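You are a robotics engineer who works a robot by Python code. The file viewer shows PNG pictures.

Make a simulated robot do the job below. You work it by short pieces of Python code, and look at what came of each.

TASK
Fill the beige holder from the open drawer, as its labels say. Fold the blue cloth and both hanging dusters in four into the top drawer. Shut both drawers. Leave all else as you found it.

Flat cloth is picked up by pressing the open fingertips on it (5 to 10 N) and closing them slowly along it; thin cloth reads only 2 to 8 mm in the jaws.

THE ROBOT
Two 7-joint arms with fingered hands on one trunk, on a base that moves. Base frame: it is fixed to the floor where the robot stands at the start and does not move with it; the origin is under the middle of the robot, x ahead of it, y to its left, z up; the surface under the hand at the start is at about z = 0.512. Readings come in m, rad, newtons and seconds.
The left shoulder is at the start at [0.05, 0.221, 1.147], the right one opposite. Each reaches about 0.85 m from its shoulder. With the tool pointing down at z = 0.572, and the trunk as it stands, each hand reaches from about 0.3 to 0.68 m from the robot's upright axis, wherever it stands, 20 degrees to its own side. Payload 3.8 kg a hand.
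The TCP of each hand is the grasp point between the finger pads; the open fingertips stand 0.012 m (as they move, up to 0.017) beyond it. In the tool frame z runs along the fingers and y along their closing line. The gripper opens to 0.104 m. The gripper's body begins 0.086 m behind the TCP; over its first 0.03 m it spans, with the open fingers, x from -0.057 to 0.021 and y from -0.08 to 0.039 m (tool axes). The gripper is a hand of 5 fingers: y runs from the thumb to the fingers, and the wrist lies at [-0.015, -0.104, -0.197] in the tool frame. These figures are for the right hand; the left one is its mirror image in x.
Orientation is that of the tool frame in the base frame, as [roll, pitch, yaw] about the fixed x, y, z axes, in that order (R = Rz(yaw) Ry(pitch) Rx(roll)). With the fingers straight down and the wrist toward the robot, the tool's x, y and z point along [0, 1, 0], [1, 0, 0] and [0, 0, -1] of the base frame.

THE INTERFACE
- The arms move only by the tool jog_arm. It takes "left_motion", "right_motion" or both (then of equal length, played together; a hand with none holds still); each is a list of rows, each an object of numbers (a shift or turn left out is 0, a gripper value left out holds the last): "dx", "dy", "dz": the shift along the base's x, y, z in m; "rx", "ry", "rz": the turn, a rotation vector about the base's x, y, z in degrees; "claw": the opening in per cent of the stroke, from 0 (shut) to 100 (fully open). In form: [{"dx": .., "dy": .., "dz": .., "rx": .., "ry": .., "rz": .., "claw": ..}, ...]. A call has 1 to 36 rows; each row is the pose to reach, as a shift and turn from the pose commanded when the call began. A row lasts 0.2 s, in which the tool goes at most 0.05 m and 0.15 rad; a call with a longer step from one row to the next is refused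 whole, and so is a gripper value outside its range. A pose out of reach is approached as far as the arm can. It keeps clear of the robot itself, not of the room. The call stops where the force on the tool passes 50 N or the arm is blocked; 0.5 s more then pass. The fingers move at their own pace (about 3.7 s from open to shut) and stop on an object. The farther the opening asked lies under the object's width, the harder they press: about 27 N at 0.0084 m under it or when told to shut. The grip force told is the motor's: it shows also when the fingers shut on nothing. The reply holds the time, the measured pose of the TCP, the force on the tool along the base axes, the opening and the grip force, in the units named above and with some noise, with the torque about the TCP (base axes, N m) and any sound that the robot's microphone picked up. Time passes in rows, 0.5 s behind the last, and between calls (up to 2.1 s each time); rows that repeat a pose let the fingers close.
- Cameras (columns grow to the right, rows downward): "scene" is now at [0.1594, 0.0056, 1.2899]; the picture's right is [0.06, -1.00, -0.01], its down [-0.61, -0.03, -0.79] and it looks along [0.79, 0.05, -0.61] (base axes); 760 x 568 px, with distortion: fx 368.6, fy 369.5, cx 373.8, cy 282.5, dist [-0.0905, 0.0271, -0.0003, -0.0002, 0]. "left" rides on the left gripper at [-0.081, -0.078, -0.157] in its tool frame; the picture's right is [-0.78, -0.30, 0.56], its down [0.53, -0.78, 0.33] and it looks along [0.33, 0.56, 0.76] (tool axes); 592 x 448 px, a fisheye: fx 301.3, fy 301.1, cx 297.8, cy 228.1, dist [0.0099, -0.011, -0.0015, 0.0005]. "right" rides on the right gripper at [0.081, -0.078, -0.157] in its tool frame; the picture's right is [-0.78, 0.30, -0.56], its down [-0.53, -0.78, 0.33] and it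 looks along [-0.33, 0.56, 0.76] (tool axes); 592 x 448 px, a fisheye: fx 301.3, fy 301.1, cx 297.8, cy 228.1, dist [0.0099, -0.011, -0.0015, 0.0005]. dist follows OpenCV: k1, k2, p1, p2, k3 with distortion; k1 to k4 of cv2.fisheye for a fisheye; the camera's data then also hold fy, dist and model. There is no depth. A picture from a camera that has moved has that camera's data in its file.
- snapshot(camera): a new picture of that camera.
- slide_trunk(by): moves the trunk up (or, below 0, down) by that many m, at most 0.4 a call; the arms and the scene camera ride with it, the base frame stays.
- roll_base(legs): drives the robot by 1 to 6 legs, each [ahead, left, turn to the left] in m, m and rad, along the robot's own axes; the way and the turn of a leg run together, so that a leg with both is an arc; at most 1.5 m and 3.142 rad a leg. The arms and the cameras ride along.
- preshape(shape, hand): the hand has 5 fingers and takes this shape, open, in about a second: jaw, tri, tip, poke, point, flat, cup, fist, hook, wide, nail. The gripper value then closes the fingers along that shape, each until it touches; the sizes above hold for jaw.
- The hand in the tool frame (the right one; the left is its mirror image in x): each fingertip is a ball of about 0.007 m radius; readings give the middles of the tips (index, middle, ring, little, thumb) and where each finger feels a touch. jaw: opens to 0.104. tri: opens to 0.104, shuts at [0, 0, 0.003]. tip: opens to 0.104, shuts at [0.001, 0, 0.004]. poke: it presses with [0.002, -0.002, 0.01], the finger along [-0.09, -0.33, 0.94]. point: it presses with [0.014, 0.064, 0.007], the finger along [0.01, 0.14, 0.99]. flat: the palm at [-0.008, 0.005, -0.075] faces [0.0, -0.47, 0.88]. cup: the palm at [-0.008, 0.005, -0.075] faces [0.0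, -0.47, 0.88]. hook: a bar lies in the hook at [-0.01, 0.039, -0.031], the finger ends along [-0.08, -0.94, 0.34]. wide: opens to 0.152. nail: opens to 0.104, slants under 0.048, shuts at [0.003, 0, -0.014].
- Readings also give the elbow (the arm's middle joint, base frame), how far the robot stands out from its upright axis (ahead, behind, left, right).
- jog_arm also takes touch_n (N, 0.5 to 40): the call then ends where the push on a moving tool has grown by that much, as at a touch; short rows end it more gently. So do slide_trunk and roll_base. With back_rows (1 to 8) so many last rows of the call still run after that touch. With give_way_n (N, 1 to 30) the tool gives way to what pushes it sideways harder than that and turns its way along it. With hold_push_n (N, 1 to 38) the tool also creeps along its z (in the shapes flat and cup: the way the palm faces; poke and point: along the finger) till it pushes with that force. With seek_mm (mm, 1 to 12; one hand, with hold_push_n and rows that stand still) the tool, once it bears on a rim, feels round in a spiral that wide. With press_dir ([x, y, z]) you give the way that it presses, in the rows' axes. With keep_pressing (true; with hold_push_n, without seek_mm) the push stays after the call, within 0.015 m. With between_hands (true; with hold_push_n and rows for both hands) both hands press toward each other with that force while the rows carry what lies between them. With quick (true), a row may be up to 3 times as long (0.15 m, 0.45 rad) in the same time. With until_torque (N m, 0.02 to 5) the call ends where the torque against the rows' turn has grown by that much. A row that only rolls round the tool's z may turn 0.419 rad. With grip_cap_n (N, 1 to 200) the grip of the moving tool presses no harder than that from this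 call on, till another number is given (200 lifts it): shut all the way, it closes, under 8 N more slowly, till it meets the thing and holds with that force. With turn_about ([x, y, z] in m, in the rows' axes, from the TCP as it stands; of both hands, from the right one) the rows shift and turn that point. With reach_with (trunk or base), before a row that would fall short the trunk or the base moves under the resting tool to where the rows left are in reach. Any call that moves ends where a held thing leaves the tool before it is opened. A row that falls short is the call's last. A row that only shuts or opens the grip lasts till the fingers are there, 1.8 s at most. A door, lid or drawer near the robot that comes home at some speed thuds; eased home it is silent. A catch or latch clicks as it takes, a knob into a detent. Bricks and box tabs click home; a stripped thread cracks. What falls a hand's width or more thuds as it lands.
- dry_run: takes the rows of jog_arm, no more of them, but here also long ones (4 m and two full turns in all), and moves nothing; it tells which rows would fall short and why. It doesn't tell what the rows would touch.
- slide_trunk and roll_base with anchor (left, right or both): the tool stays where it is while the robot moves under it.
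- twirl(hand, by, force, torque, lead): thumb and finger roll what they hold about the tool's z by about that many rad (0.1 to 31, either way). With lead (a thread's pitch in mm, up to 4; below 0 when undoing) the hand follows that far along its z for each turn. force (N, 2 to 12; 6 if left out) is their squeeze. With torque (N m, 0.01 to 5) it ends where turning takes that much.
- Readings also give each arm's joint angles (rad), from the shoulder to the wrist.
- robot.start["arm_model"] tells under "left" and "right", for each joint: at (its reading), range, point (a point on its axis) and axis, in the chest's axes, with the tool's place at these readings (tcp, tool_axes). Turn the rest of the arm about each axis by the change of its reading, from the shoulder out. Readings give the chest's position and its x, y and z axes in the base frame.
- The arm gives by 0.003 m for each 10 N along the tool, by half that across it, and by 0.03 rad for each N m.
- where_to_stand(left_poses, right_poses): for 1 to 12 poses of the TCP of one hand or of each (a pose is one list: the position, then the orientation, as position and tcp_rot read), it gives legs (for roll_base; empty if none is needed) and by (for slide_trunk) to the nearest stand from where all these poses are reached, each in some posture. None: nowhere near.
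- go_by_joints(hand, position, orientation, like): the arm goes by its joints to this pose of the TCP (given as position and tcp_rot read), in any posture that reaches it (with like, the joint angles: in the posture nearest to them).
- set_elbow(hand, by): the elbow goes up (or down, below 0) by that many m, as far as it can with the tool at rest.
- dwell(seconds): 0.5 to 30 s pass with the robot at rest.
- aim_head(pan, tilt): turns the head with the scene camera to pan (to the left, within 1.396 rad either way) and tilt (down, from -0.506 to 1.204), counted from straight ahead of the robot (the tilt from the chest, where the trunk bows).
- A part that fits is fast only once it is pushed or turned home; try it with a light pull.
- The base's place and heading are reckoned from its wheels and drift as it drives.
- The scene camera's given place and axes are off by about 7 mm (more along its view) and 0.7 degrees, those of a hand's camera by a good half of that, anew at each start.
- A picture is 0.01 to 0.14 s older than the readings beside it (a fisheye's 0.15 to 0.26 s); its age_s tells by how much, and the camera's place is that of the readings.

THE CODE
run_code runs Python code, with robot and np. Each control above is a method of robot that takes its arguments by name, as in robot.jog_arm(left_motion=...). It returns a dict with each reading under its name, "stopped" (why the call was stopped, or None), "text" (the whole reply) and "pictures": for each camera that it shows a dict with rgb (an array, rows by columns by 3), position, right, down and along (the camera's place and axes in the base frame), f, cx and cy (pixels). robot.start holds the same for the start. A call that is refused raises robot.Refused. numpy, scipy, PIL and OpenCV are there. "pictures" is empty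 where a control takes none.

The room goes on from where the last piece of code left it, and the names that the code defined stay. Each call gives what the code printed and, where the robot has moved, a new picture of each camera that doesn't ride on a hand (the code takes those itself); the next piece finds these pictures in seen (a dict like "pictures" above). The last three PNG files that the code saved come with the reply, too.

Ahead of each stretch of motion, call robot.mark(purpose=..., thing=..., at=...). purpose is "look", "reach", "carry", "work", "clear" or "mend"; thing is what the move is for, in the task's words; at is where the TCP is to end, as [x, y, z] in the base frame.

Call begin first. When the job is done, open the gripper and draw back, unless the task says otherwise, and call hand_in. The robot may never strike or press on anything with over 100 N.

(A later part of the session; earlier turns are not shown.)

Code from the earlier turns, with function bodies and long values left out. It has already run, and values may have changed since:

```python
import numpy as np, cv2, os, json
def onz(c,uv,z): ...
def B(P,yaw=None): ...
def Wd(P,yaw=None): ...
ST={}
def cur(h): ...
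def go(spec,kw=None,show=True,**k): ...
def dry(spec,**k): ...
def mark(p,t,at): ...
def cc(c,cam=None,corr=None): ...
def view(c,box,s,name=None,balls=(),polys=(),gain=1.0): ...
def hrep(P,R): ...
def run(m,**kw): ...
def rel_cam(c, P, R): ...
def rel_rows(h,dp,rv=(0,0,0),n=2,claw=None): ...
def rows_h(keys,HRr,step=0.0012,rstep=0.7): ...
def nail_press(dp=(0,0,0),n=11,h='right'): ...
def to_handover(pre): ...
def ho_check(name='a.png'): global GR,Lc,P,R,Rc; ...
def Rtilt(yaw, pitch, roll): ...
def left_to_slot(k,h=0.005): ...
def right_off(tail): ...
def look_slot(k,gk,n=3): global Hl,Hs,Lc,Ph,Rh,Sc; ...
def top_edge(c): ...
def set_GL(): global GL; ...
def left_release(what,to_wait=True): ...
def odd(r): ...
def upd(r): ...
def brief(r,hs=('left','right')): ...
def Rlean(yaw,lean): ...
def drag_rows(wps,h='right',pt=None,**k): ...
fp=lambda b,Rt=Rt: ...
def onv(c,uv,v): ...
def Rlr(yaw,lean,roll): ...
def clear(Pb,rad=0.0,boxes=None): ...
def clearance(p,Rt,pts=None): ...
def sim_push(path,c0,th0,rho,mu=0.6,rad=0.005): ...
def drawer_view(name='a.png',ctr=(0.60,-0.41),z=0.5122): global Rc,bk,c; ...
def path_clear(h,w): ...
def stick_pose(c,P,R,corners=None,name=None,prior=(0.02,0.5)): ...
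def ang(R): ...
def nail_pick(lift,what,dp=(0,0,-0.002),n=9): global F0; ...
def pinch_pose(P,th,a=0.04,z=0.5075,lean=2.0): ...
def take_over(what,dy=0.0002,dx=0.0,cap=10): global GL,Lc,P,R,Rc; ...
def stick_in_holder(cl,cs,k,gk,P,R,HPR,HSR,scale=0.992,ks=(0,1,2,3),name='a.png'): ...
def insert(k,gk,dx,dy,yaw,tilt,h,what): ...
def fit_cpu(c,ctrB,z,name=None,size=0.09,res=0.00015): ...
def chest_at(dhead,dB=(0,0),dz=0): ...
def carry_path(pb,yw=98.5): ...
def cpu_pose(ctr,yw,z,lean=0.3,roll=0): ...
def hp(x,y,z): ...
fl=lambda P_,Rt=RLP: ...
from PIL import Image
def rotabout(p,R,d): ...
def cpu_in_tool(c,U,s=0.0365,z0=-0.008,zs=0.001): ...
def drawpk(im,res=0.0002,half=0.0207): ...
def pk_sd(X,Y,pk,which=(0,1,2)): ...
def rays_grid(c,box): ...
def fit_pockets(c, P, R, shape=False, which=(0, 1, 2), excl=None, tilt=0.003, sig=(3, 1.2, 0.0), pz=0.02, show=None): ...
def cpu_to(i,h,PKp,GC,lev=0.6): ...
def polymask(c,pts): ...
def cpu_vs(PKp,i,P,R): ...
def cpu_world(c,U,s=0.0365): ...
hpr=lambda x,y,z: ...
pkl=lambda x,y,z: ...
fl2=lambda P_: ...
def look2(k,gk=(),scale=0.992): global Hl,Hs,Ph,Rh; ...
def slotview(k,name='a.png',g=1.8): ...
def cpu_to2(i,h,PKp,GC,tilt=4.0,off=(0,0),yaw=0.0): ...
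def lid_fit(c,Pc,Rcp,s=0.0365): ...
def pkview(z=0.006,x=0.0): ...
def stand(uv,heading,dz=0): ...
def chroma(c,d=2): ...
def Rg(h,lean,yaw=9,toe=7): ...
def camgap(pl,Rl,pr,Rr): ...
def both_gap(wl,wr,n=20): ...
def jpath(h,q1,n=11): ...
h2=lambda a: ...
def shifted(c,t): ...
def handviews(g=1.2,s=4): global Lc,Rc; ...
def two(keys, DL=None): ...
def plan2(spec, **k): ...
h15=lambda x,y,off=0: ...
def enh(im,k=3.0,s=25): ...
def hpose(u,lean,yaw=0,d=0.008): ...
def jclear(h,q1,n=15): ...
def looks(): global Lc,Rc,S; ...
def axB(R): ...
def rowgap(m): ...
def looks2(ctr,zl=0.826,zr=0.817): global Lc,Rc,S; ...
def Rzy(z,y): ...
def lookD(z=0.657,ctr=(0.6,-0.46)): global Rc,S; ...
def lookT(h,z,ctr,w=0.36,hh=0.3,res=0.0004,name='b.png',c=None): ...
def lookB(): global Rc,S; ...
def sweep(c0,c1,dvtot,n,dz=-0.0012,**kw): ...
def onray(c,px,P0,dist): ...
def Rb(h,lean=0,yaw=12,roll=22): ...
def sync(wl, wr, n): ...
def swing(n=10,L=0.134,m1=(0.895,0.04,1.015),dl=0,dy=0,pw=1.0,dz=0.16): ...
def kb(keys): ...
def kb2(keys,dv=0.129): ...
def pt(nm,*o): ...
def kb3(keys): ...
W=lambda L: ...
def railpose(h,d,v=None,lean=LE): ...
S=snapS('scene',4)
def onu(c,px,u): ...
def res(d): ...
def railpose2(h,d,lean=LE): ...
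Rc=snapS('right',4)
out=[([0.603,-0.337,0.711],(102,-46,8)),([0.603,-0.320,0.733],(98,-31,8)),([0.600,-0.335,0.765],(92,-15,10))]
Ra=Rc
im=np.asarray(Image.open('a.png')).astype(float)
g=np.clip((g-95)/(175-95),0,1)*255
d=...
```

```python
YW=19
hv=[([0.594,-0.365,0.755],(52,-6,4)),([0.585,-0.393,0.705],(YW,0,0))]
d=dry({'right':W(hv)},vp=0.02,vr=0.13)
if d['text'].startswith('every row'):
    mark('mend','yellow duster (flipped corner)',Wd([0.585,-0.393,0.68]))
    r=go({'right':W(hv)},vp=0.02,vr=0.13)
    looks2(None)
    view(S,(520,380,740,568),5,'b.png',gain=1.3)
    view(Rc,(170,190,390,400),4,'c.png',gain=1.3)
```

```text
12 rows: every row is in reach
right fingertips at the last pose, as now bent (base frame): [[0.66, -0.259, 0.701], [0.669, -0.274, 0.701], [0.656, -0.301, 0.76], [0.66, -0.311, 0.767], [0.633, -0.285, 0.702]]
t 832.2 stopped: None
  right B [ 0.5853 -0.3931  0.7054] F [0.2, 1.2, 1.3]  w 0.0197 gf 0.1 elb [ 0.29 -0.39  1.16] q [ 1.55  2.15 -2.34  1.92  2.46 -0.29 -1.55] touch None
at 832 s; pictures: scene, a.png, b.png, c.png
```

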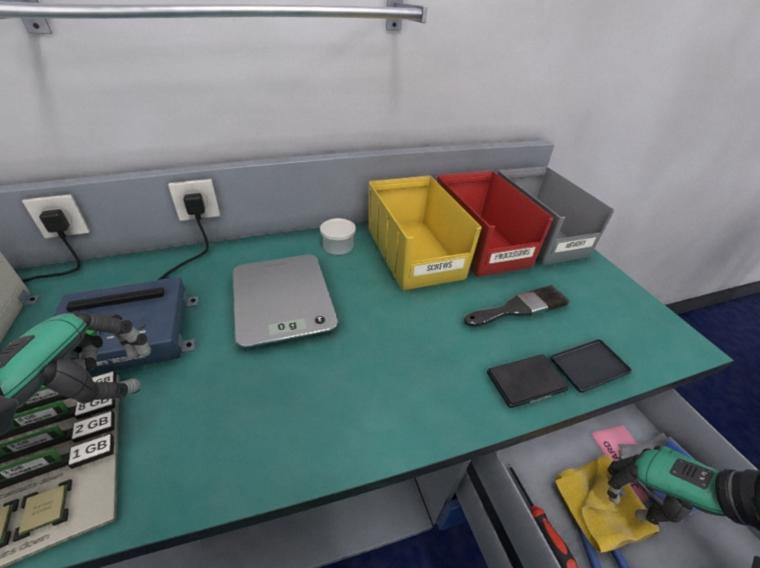

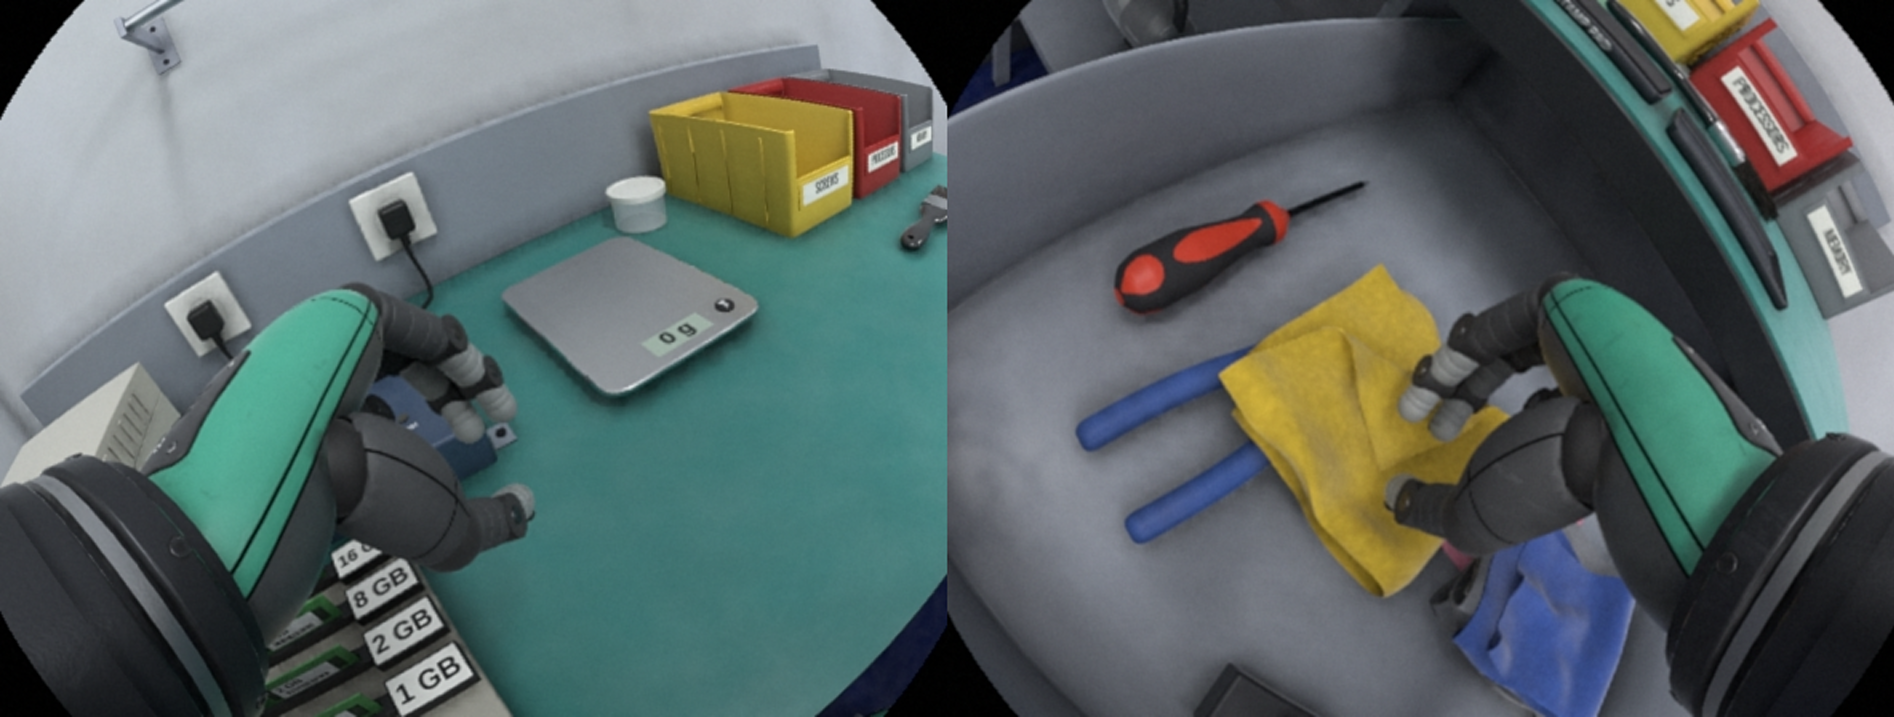

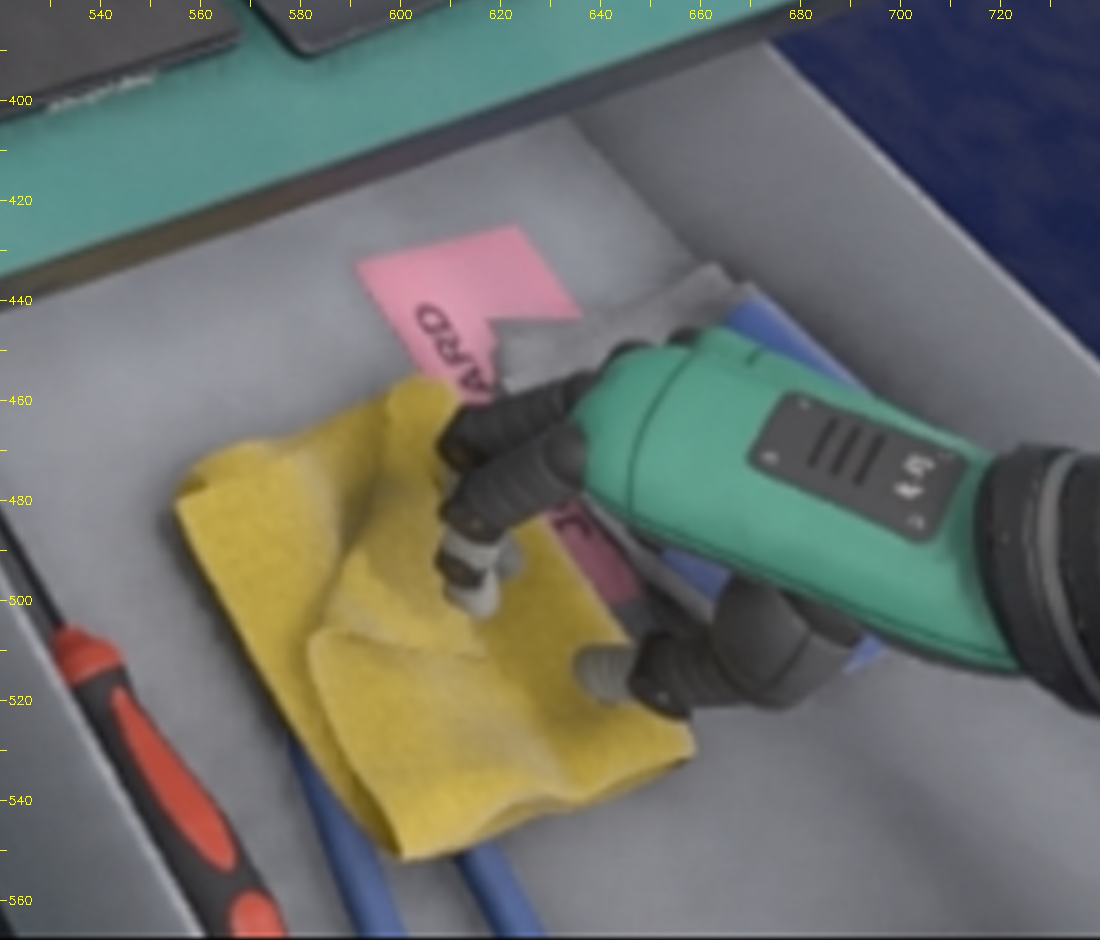

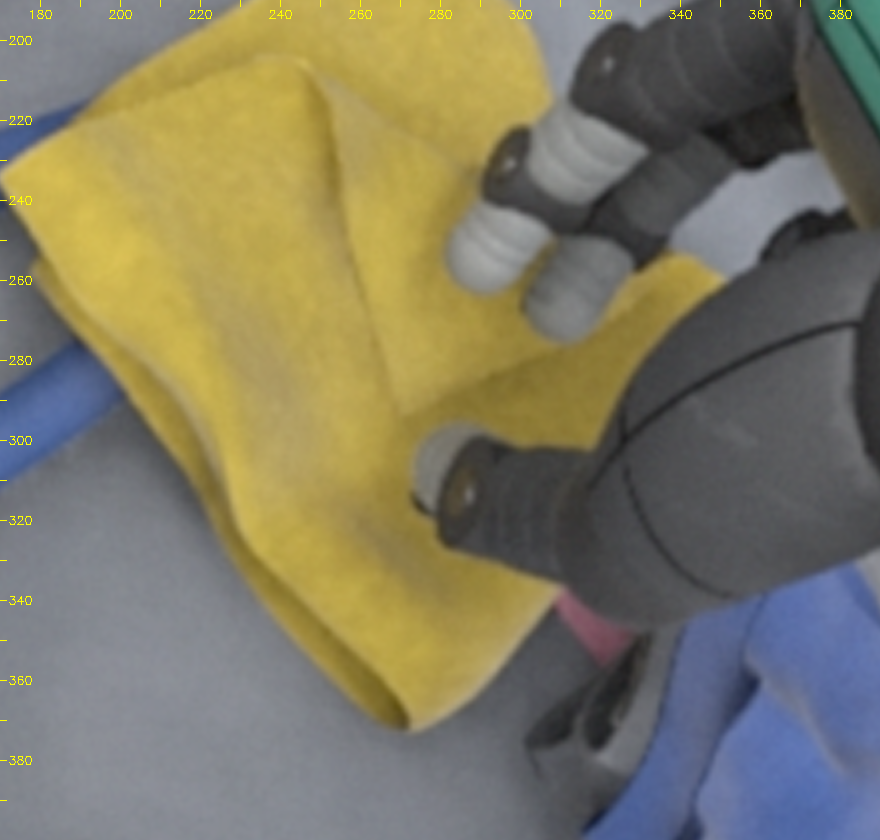

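```python
Tp=pt('tip R-R',(Ra,(187,315)),(Rc,(270.5,293)))
Tp2=pt('tip S-R',(S,(617.5,511)),(Rc,(270.5,293)))
pt('ear left end',(Ra,(251,273)),(Rc,(246,204)))
pt('near right',(Ra,(121,326)),(Rc,(272,372)))
p,R=cur('right'); ft=np.array(ST['right_fingertips'])[[0,1,4]]
tw=p+R.apply(ft); print([B(x) for x in tw])
c_=lookT('right',Tp[2],(0.61,-0.39),w=0.2,hh=0.18,res=0.0002,name='a.png',c=Rc)
im=np.array(Image.open('a.png')); H_,W_=im.shape[:2]
for x in tw:
    b=B(x); cv2.circle(im,(int(W_/2+(-0.39-b[1])/0.0002),int(H_/2-(b[0]-0.61)/0.0002)),35,(255,0,0),2)
Image.fromarray(im).save('a.png')
```

```text
tip R-R [ 0.583  -0.3922  0.6764] [0.0003, 0.0003]
tip S-R [ 0.5918 -0.397   0.6629] [0.0017, 0.0017]
ear left end [ 0.6019 -0.3337  0.6985] [0.0001, 0.0001]
near right [ 0.541  -0.43    0.6767] [0.0007, 0.0007]
[array([ 0.5975, -0.3792,  0.701 ]), array([ 0.605 , -0.3953,  0.7017]), array([ 0.5676, -0.3993,  0.7023])]
at 832 s; pictures: a.png
```

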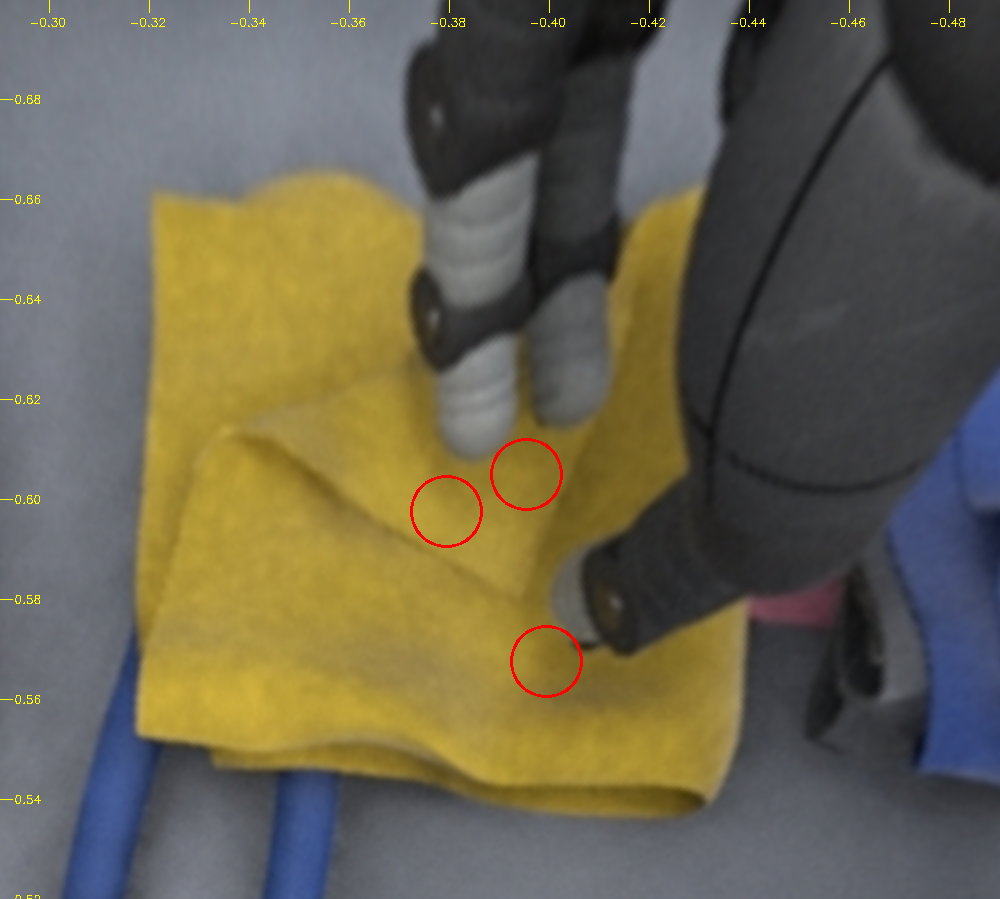

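```python
r=go({'right':W([([0.5838,-0.393,0.692],(YW,7,0))])},vp=0.008,vr=0.05)
r=go({'right':W([([0.5838,-0.393,0.668],(YW,7,0))])},kw=dict(touch_n=1.5),vp=0.0015,ease=False)
p,R=cur('right'); ft=np.array(r['right_fingertips'])[[0,1,4]]; print([B(x) for x in p+R.apply(ft)])
looks2(None)
view(S,(520,380,740,568),5,'b.png',gain=1.3)
view(Rc,(150,160,390,400),4,'c.png',gain=1.3)
```

```text
t 833.2 stopped: None
  right B [ 0.5838 -0.3929  0.6922] F [-0.2, 0.9, 0.6]  w 0.0197 gf 0.0 elb [ 0.26 -0.36  1.11] q [ 1.81  2.3  -2.5   1.84  2.49 -0.4  -1.74] touch None
  !! stopped in row 15 (right hand): the force on the tool changed by as much as was asked; the commanded pose now lies on the row's line, as far along as the tool got
t 836.7 stopped: stopped in row 15 (right hand): the force on the tool changed by as much as was asked; the
  right B [ 0.5839 -0.3927  0.6733] F [0.0, -0.2, 0.9]  w 0.0195 gf 0.1 elb [ 0.24 -0.34  1.07] q [ 2.    2.41 -2.56  1.78  2.22 -0.5  -1.58] touch None
[array([ 0.5966, -0.3788,  0.671 ]), array([ 0.6038, -0.395 ,  0.6719]), array([ 0.5677, -0.3976,  0.6681])]
at 837 s; pictures: scene, a.png, b.png, c.png
```

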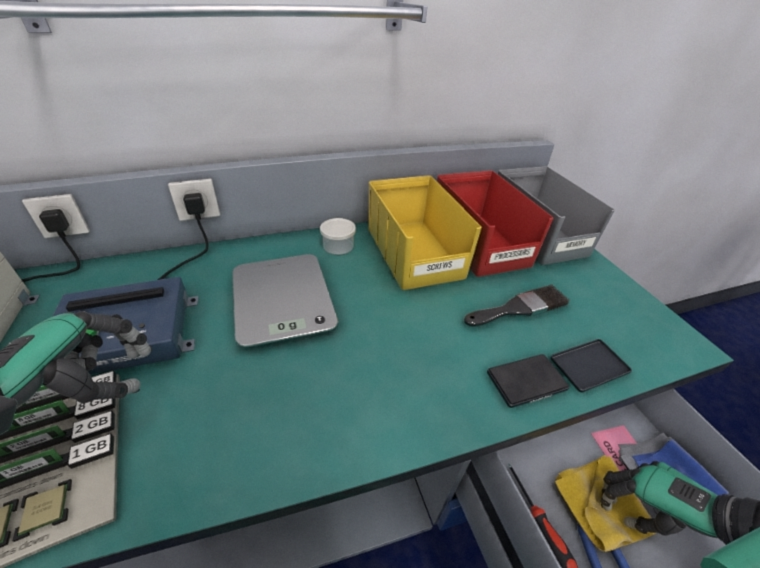

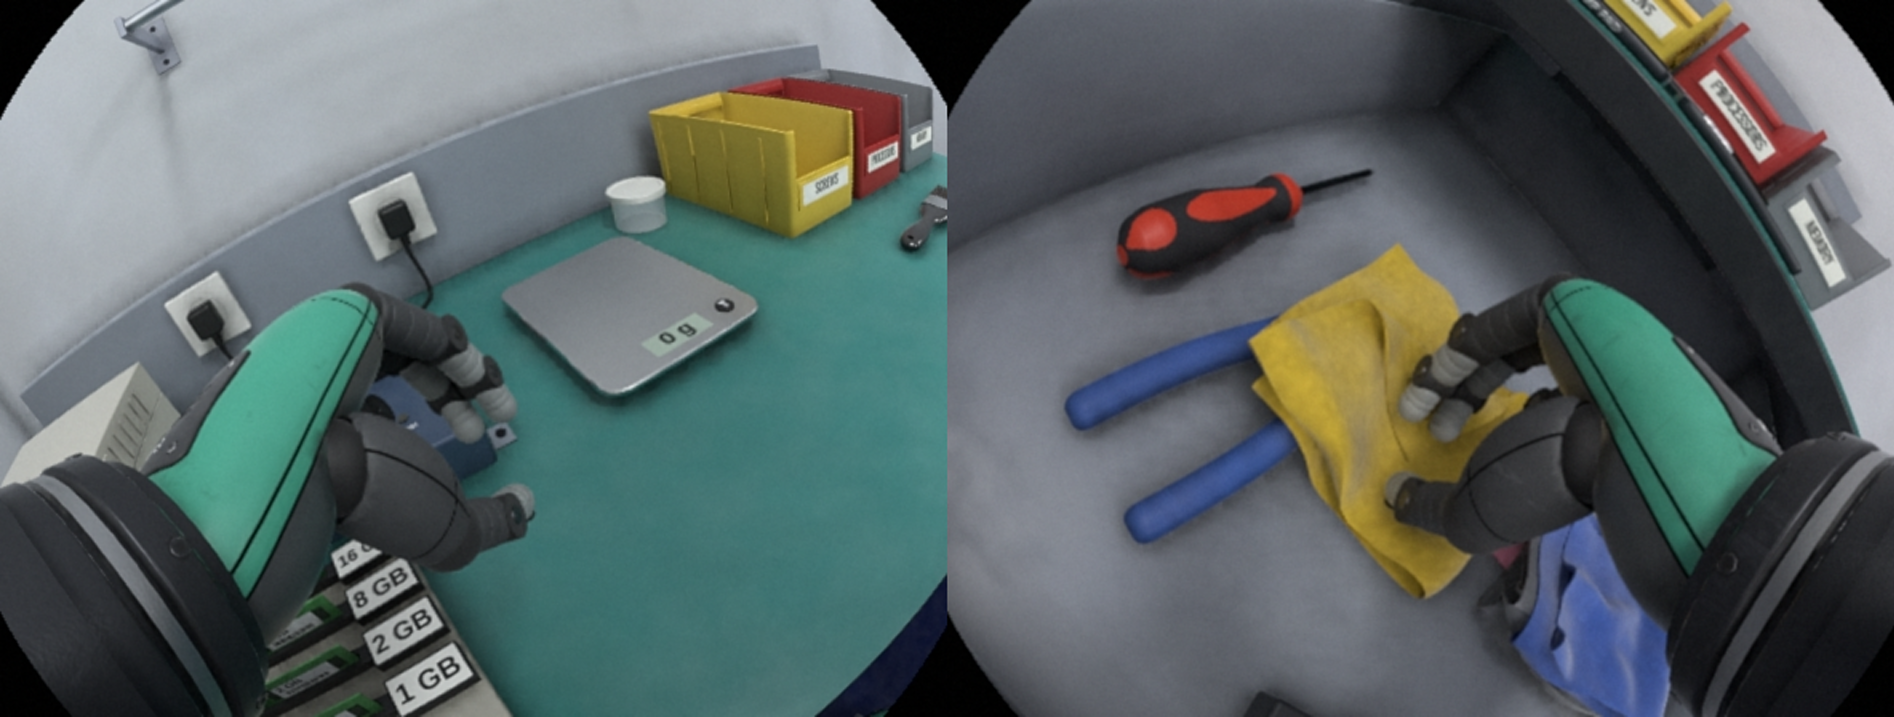

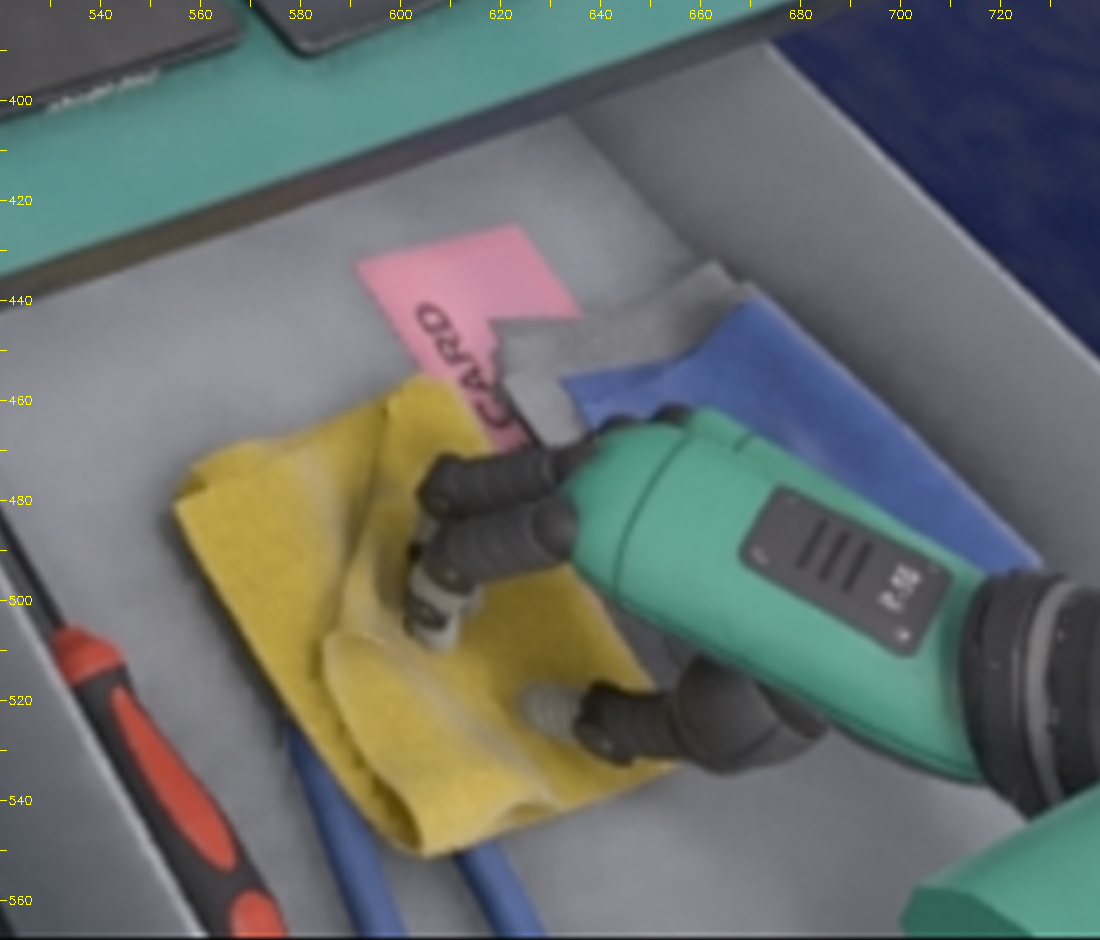

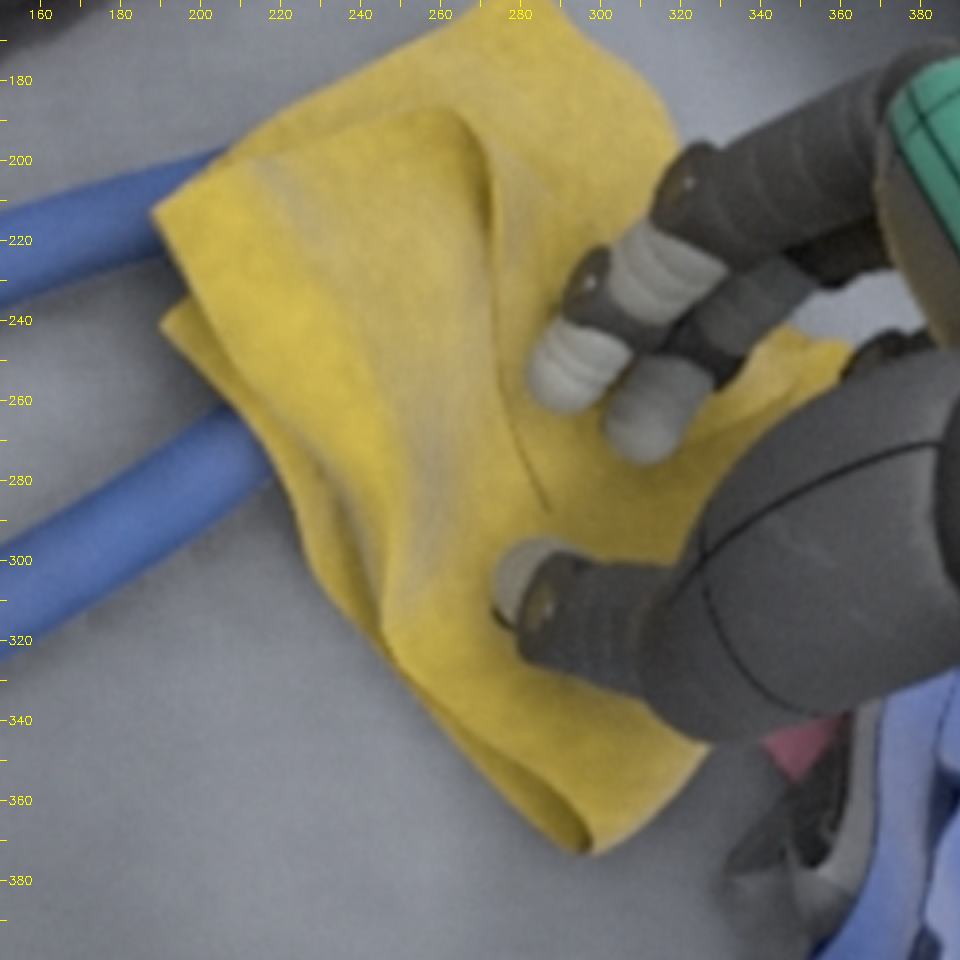

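```python
p,R=cur('right'); Tw=p+R.apply(np.array(r['right_fingertips'][4])); Tw[2]-=0.0008
def spread(c0,c1,dh0,dh1,y0,y1,Tw,step=4):
    p0,R0=cur('right'); rows=[]; n=int(round((c1-c0)/step))
    for i in range(1,n+1):
        f=i/n; c=c0+(c1-c0)*f; y=0.052*c/100+0.008; dh=dh0+(dh1-dh0)*f
        ln=np.degrees(np.arcsin((dh+0.001)/(2*y-0.0015))); Ri=Rlr(y0+(y1-y0)*f,ln,0)
        pi=Tw-Ri.apply([0,-y,0.0031]); rv=np.degrees((Ri*R0.inv()).as_rotvec())
        rows.append(dict(zip(['dx','dy','dz','rx','ry','rz','claw'],[round(float(z),5) for z in np.r_[pi-p0,rv,c]])))
    return {'right_motion':rows}
m=spread(20,48,0.004,0.0048,YW,YW,Tw); print(m['right_motion'][0],m['right_motion'][-1])
mark('mend','yellow duster (flipped corner)',Wd([0.625,-0.379,0.676]))
r=run(m)
p,R=cur('right'); ft=np.array(r['right_fingertips'])[[0,1,4]]; print(ft,[B(x) for x in p+R.apply(ft)])
looks2(None)
view(S,(520,380,740,568),5,'b.png',gain=1.3)
view(Rc,(150,140,400,400),4,'c.png',gain=1.3)
```

```text
{'dx': 0.0023, 'dy': 0.00205, 'dz': -0.00023, 'rx': 0.12491, 'ry': -0.21765, 'rz': 0.09452, 'claw': 24.0} {'dx': 0.01326, 'dy': 0.00835, 'dz': 0.0001, 'rx': -1.01066, 'ry': 1.76094, 'rz': 0.09452, 'claw': 48.0}
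t 838.6 stopped: None
  right B [ 0.598  -0.3877  0.6741] F [-0.4, -0.6, 2.4]  w 0.0525 gf 5.8 elb [ 0.25 -0.34  1.06] q [ 2.06  2.42 -2.56  1.8   2.   -0.51 -1.38] touch None
[[ 0.0086  0.033   0.004 ]
 [-0.0093  0.0326  0.0041]
 [-0.0004 -0.036   0.0033]] [array([ 0.6267, -0.3689,  0.6732]), array([ 0.6321, -0.3859,  0.673 ]), array([ 0.5644, -0.3994,  0.6675])]
at 839 s; pictures: scene, a.png, b.png, c.png
```

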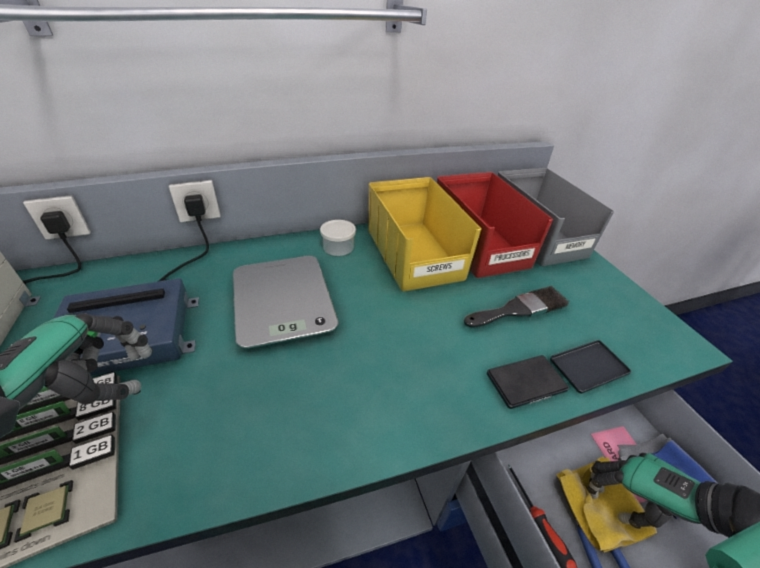

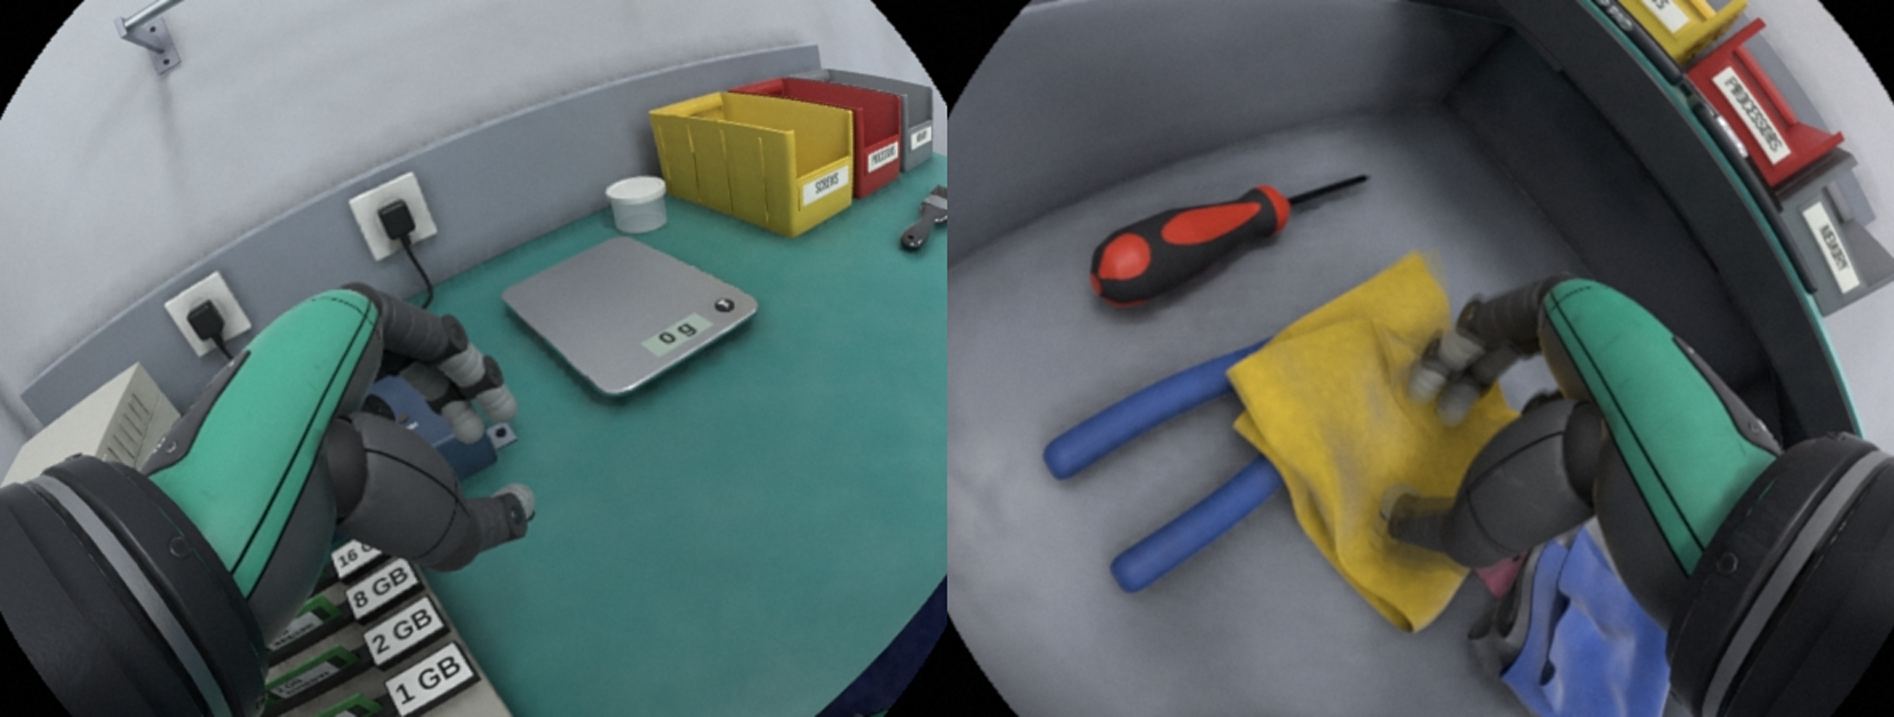

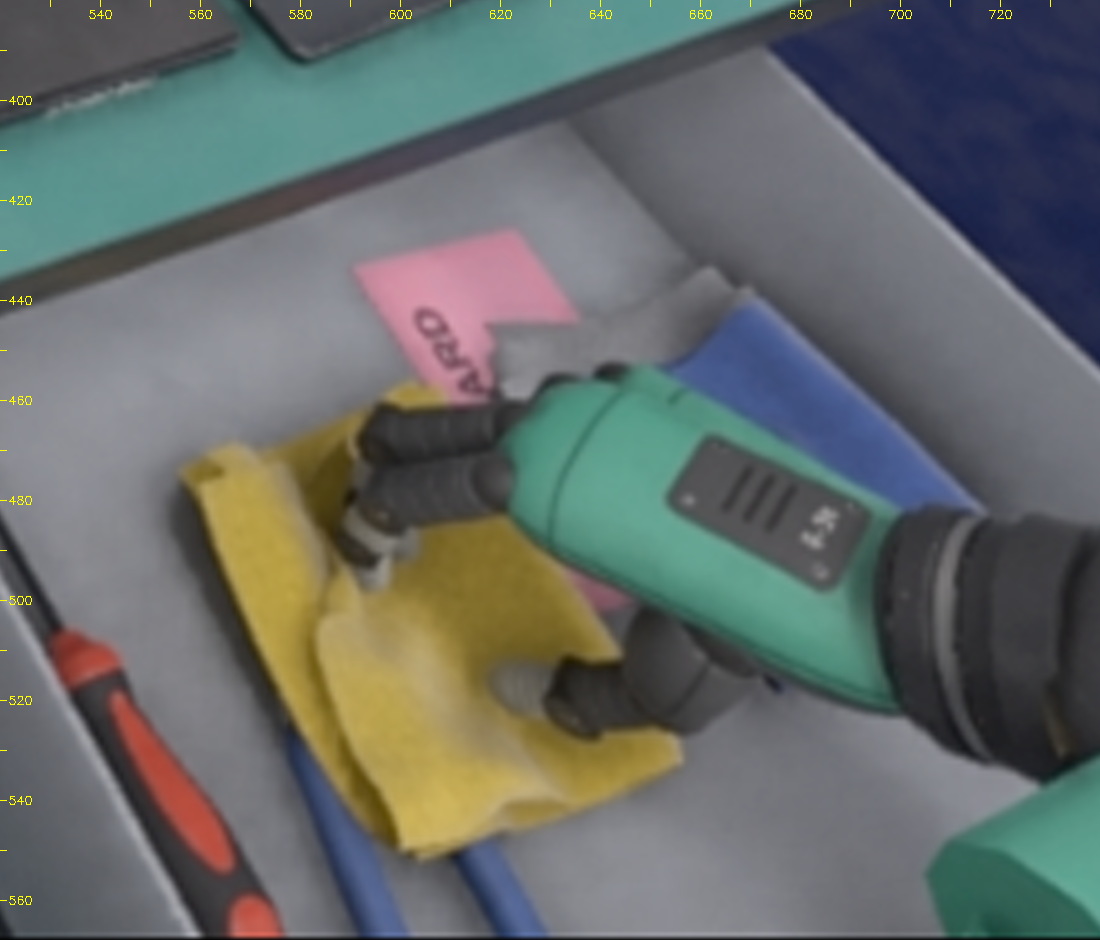

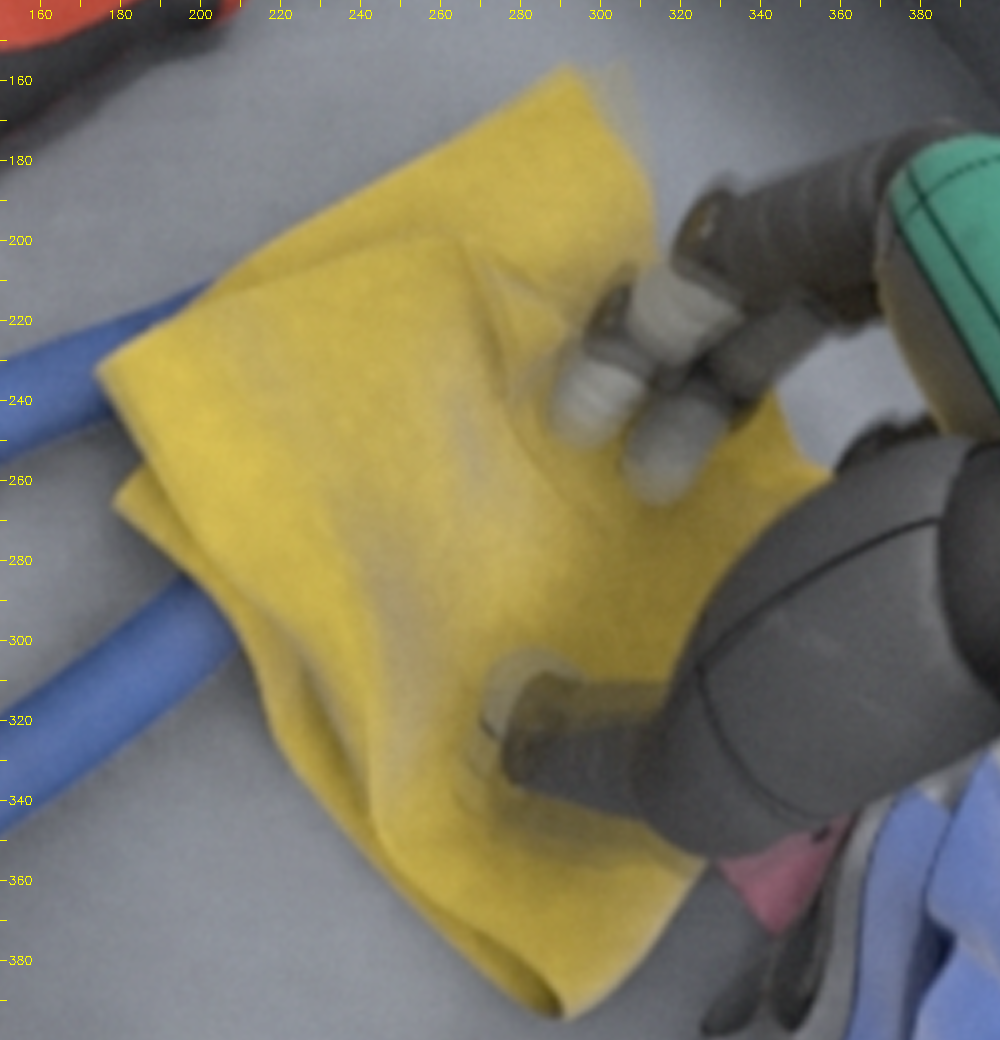

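```python
looks2(None)
view(S,(520,380,740,568),5,'b.png',gain=1.3)
def enh(c,box,s,name,lo=90,hi=200):
    x0,y0,x1,y1=box; im=cc(c)['rgb'][y0:y1,x0:x1].astype(float); g=(im[...,0]+im[...,1])/2
    g=cv2.resize(g,None,fx=s,fy=s,interpolation=cv2.INTER_CUBIC); g=g-0.6*(cv2.GaussianBlur(g,(0,0),40)-g.mean())
    g=np.clip((g-lo)/(hi-lo),0,1)*255; g=np.dstack([g]*3).astype(np.uint8).copy()
    for x in range((x0//20+1)*20,x1,20): cv2.putText(g,str(x),(int((x-x0)*s)-12,14),0,0.42,(255,255,0),1); cv2.line(g,(int((x-x0+.5)*s),16),(int((x-x0+.5)*s),24),(255,255,0),1)
    for y in range((y0//20+1)*20,y1,20): cv2.putText(g,str(y),(10,int((y-y0)*s)+5),0,0.42,(255,255,0),1); cv2.line(g,(0,int((y-y0+.5)*s)),(8,int((y-y0+.5)*s)),(255,255,0),1)
    Image.fromarray(g).save(name)
view(Rc,(150,140,400,400),4,'c.png',gain=1.3)
enh(Rc,(200,150,380,350),5,'a.png',80,170)
```

```text
at 839 s; pictures: b.png, c.png, a.png
```

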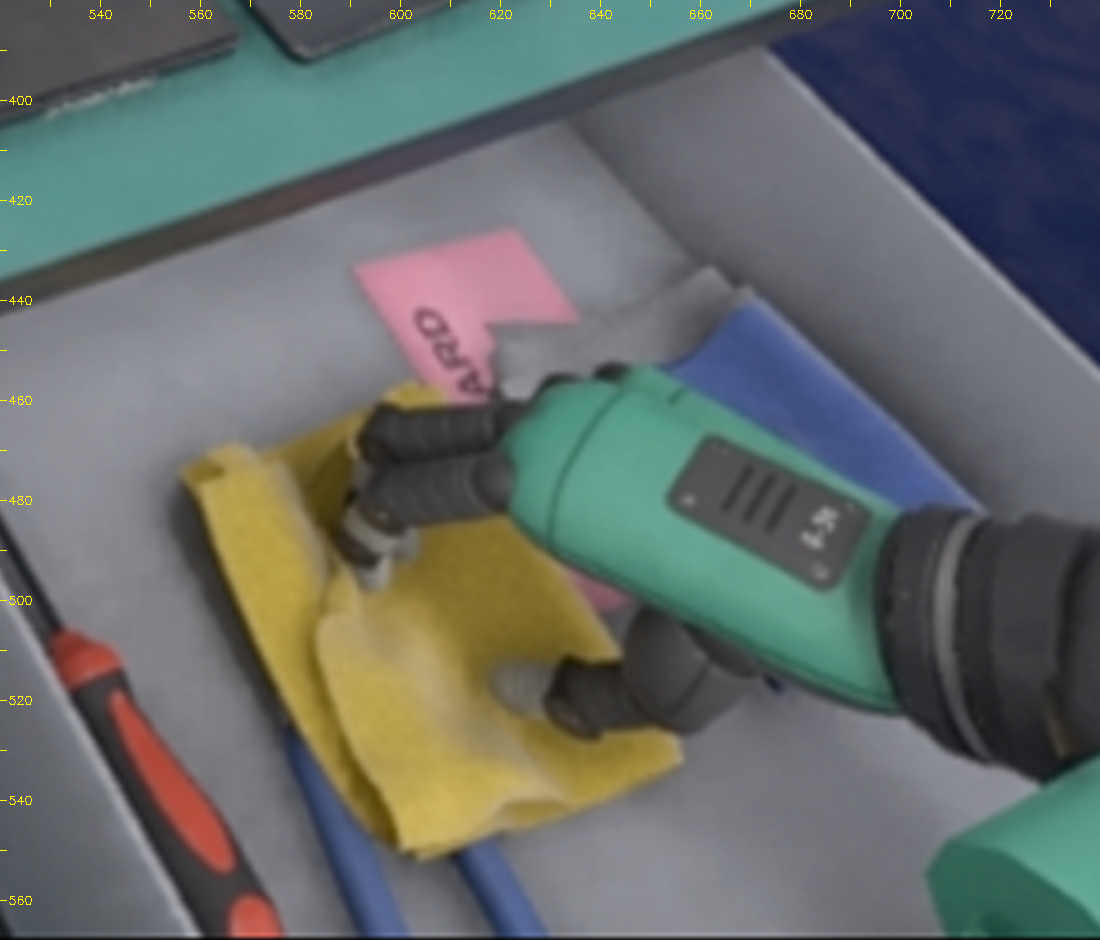

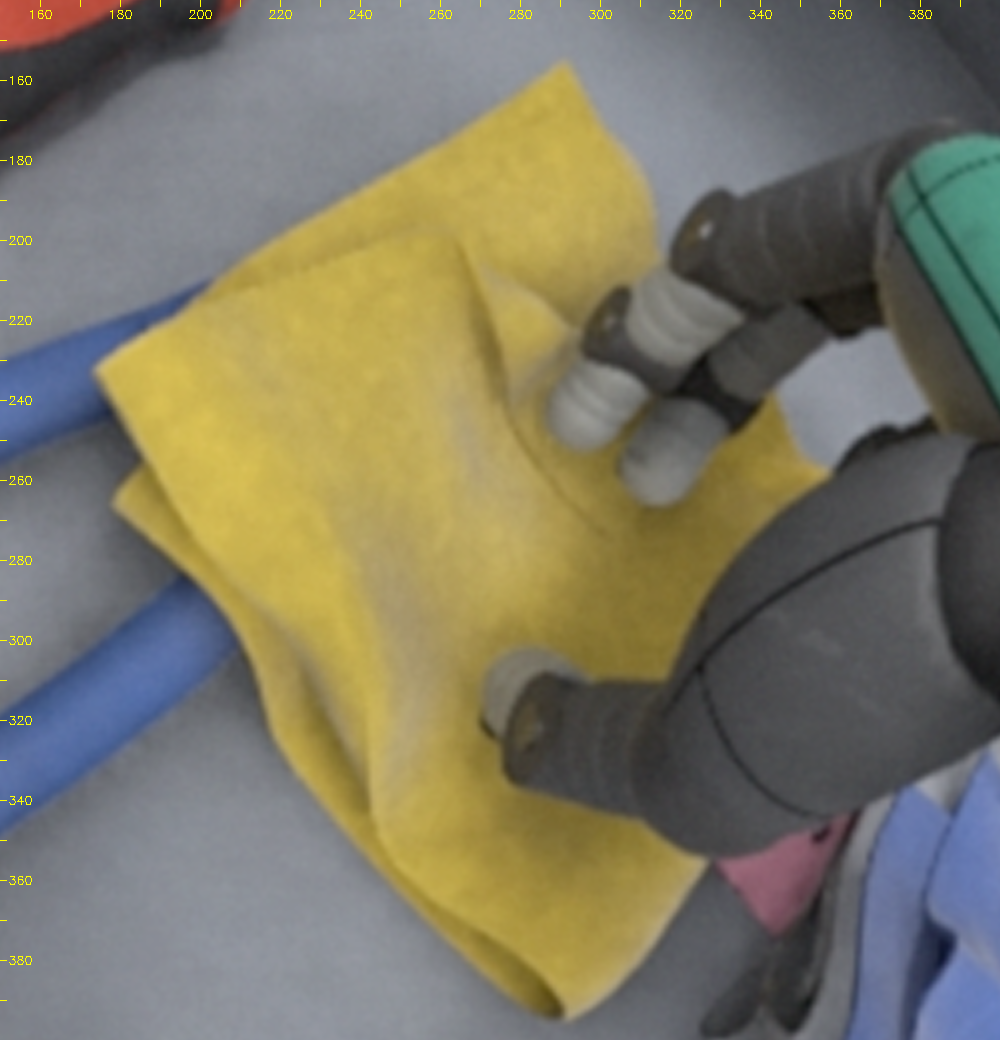

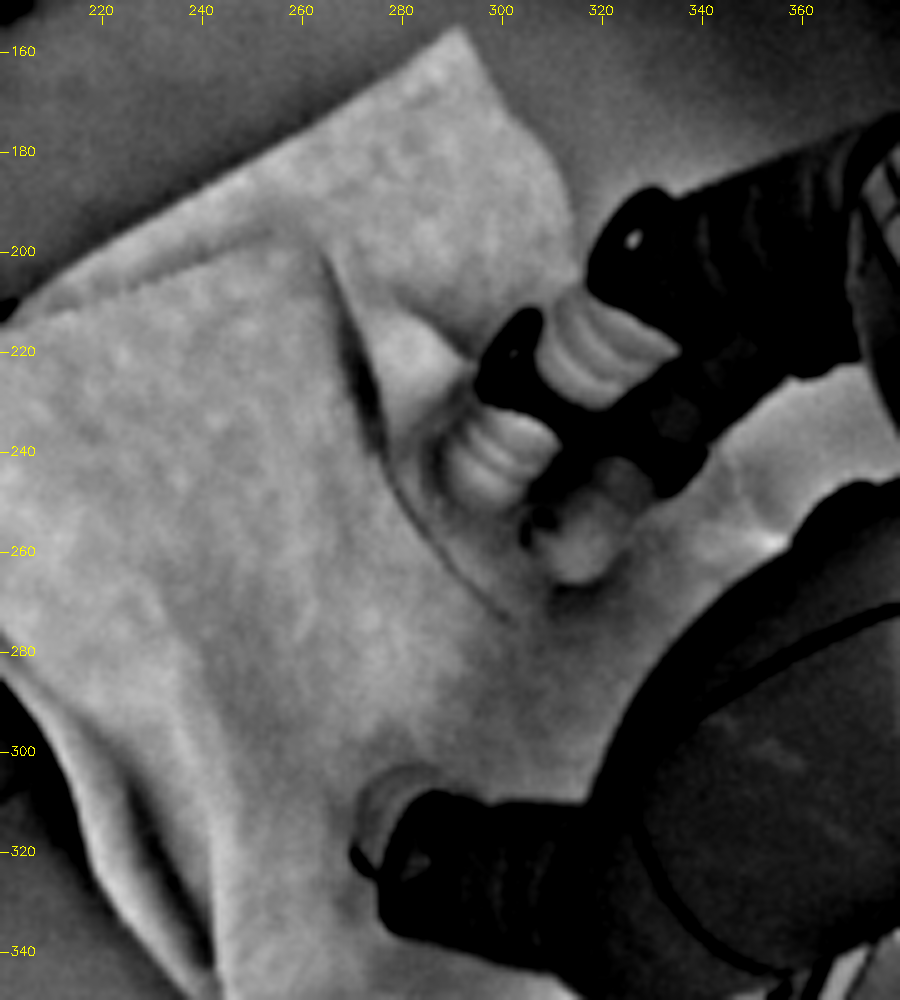

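```python
p,R=cur('right'); Tw2=Tw.copy()
m=spread(48,76,0.0055,0.0075,YW-1,13,Tw2); print(m['right_motion'][0],m['right_motion'][-1])
r=run(m)
p,R=cur('right'); ft=np.array(r['right_fingertips'])[[0,1,4]]; print(ft,[B(x) for x in p+R.apply(ft)])
```

```text
{'dx': 0.00261, 'dy': 0.00085, 'dz': -0.0002, 'rx': 0.03, 'ry': -0.40989, 'rz': -1.44843, 'claw': 52.0} {'dx': 0.01516, 'dy': 0.00359, 'dz': 0.00065, 'rx': -0.19476, 'ry': 0.00428, 'rz': -5.73344, 'claw': 76.0}
t 841.2 stopped: None
  right B [ 0.6145 -0.3872  0.6742] F [-0.2, -0.2, 1.1]  w 0.0816 gf 12.8 elb [ 0.24 -0.32  1.04] q [ 2.14  2.49 -2.56  1.84  1.74 -0.51 -1.11] touch None
[[ 0.0096  0.0469  0.0039]
 [-0.0089  0.0456  0.0034]
 [-0.0002 -0.0516  0.0023]] [array([ 0.6581, -0.3671,  0.6744]), array([ 0.661 , -0.3854,  0.6749]), array([ 0.5647, -0.3991,  0.6673])]
at 841 s; pictures: scene
```

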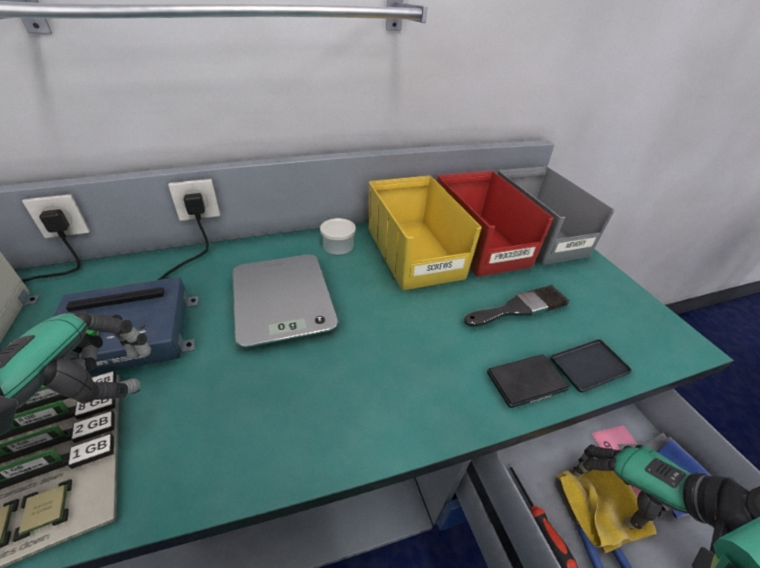

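```python
looks2(None)
view(S,(520,380,740,568),5,'b.png',gain=1.3)
view(Rc,(150,140,400,400),4,'c.png',gain=1.3)
enh(Rc,(200,150,380,350),5,'a.png',80,170)
```

```text
at 842 s; pictures: b.png, c.png, a.png
```

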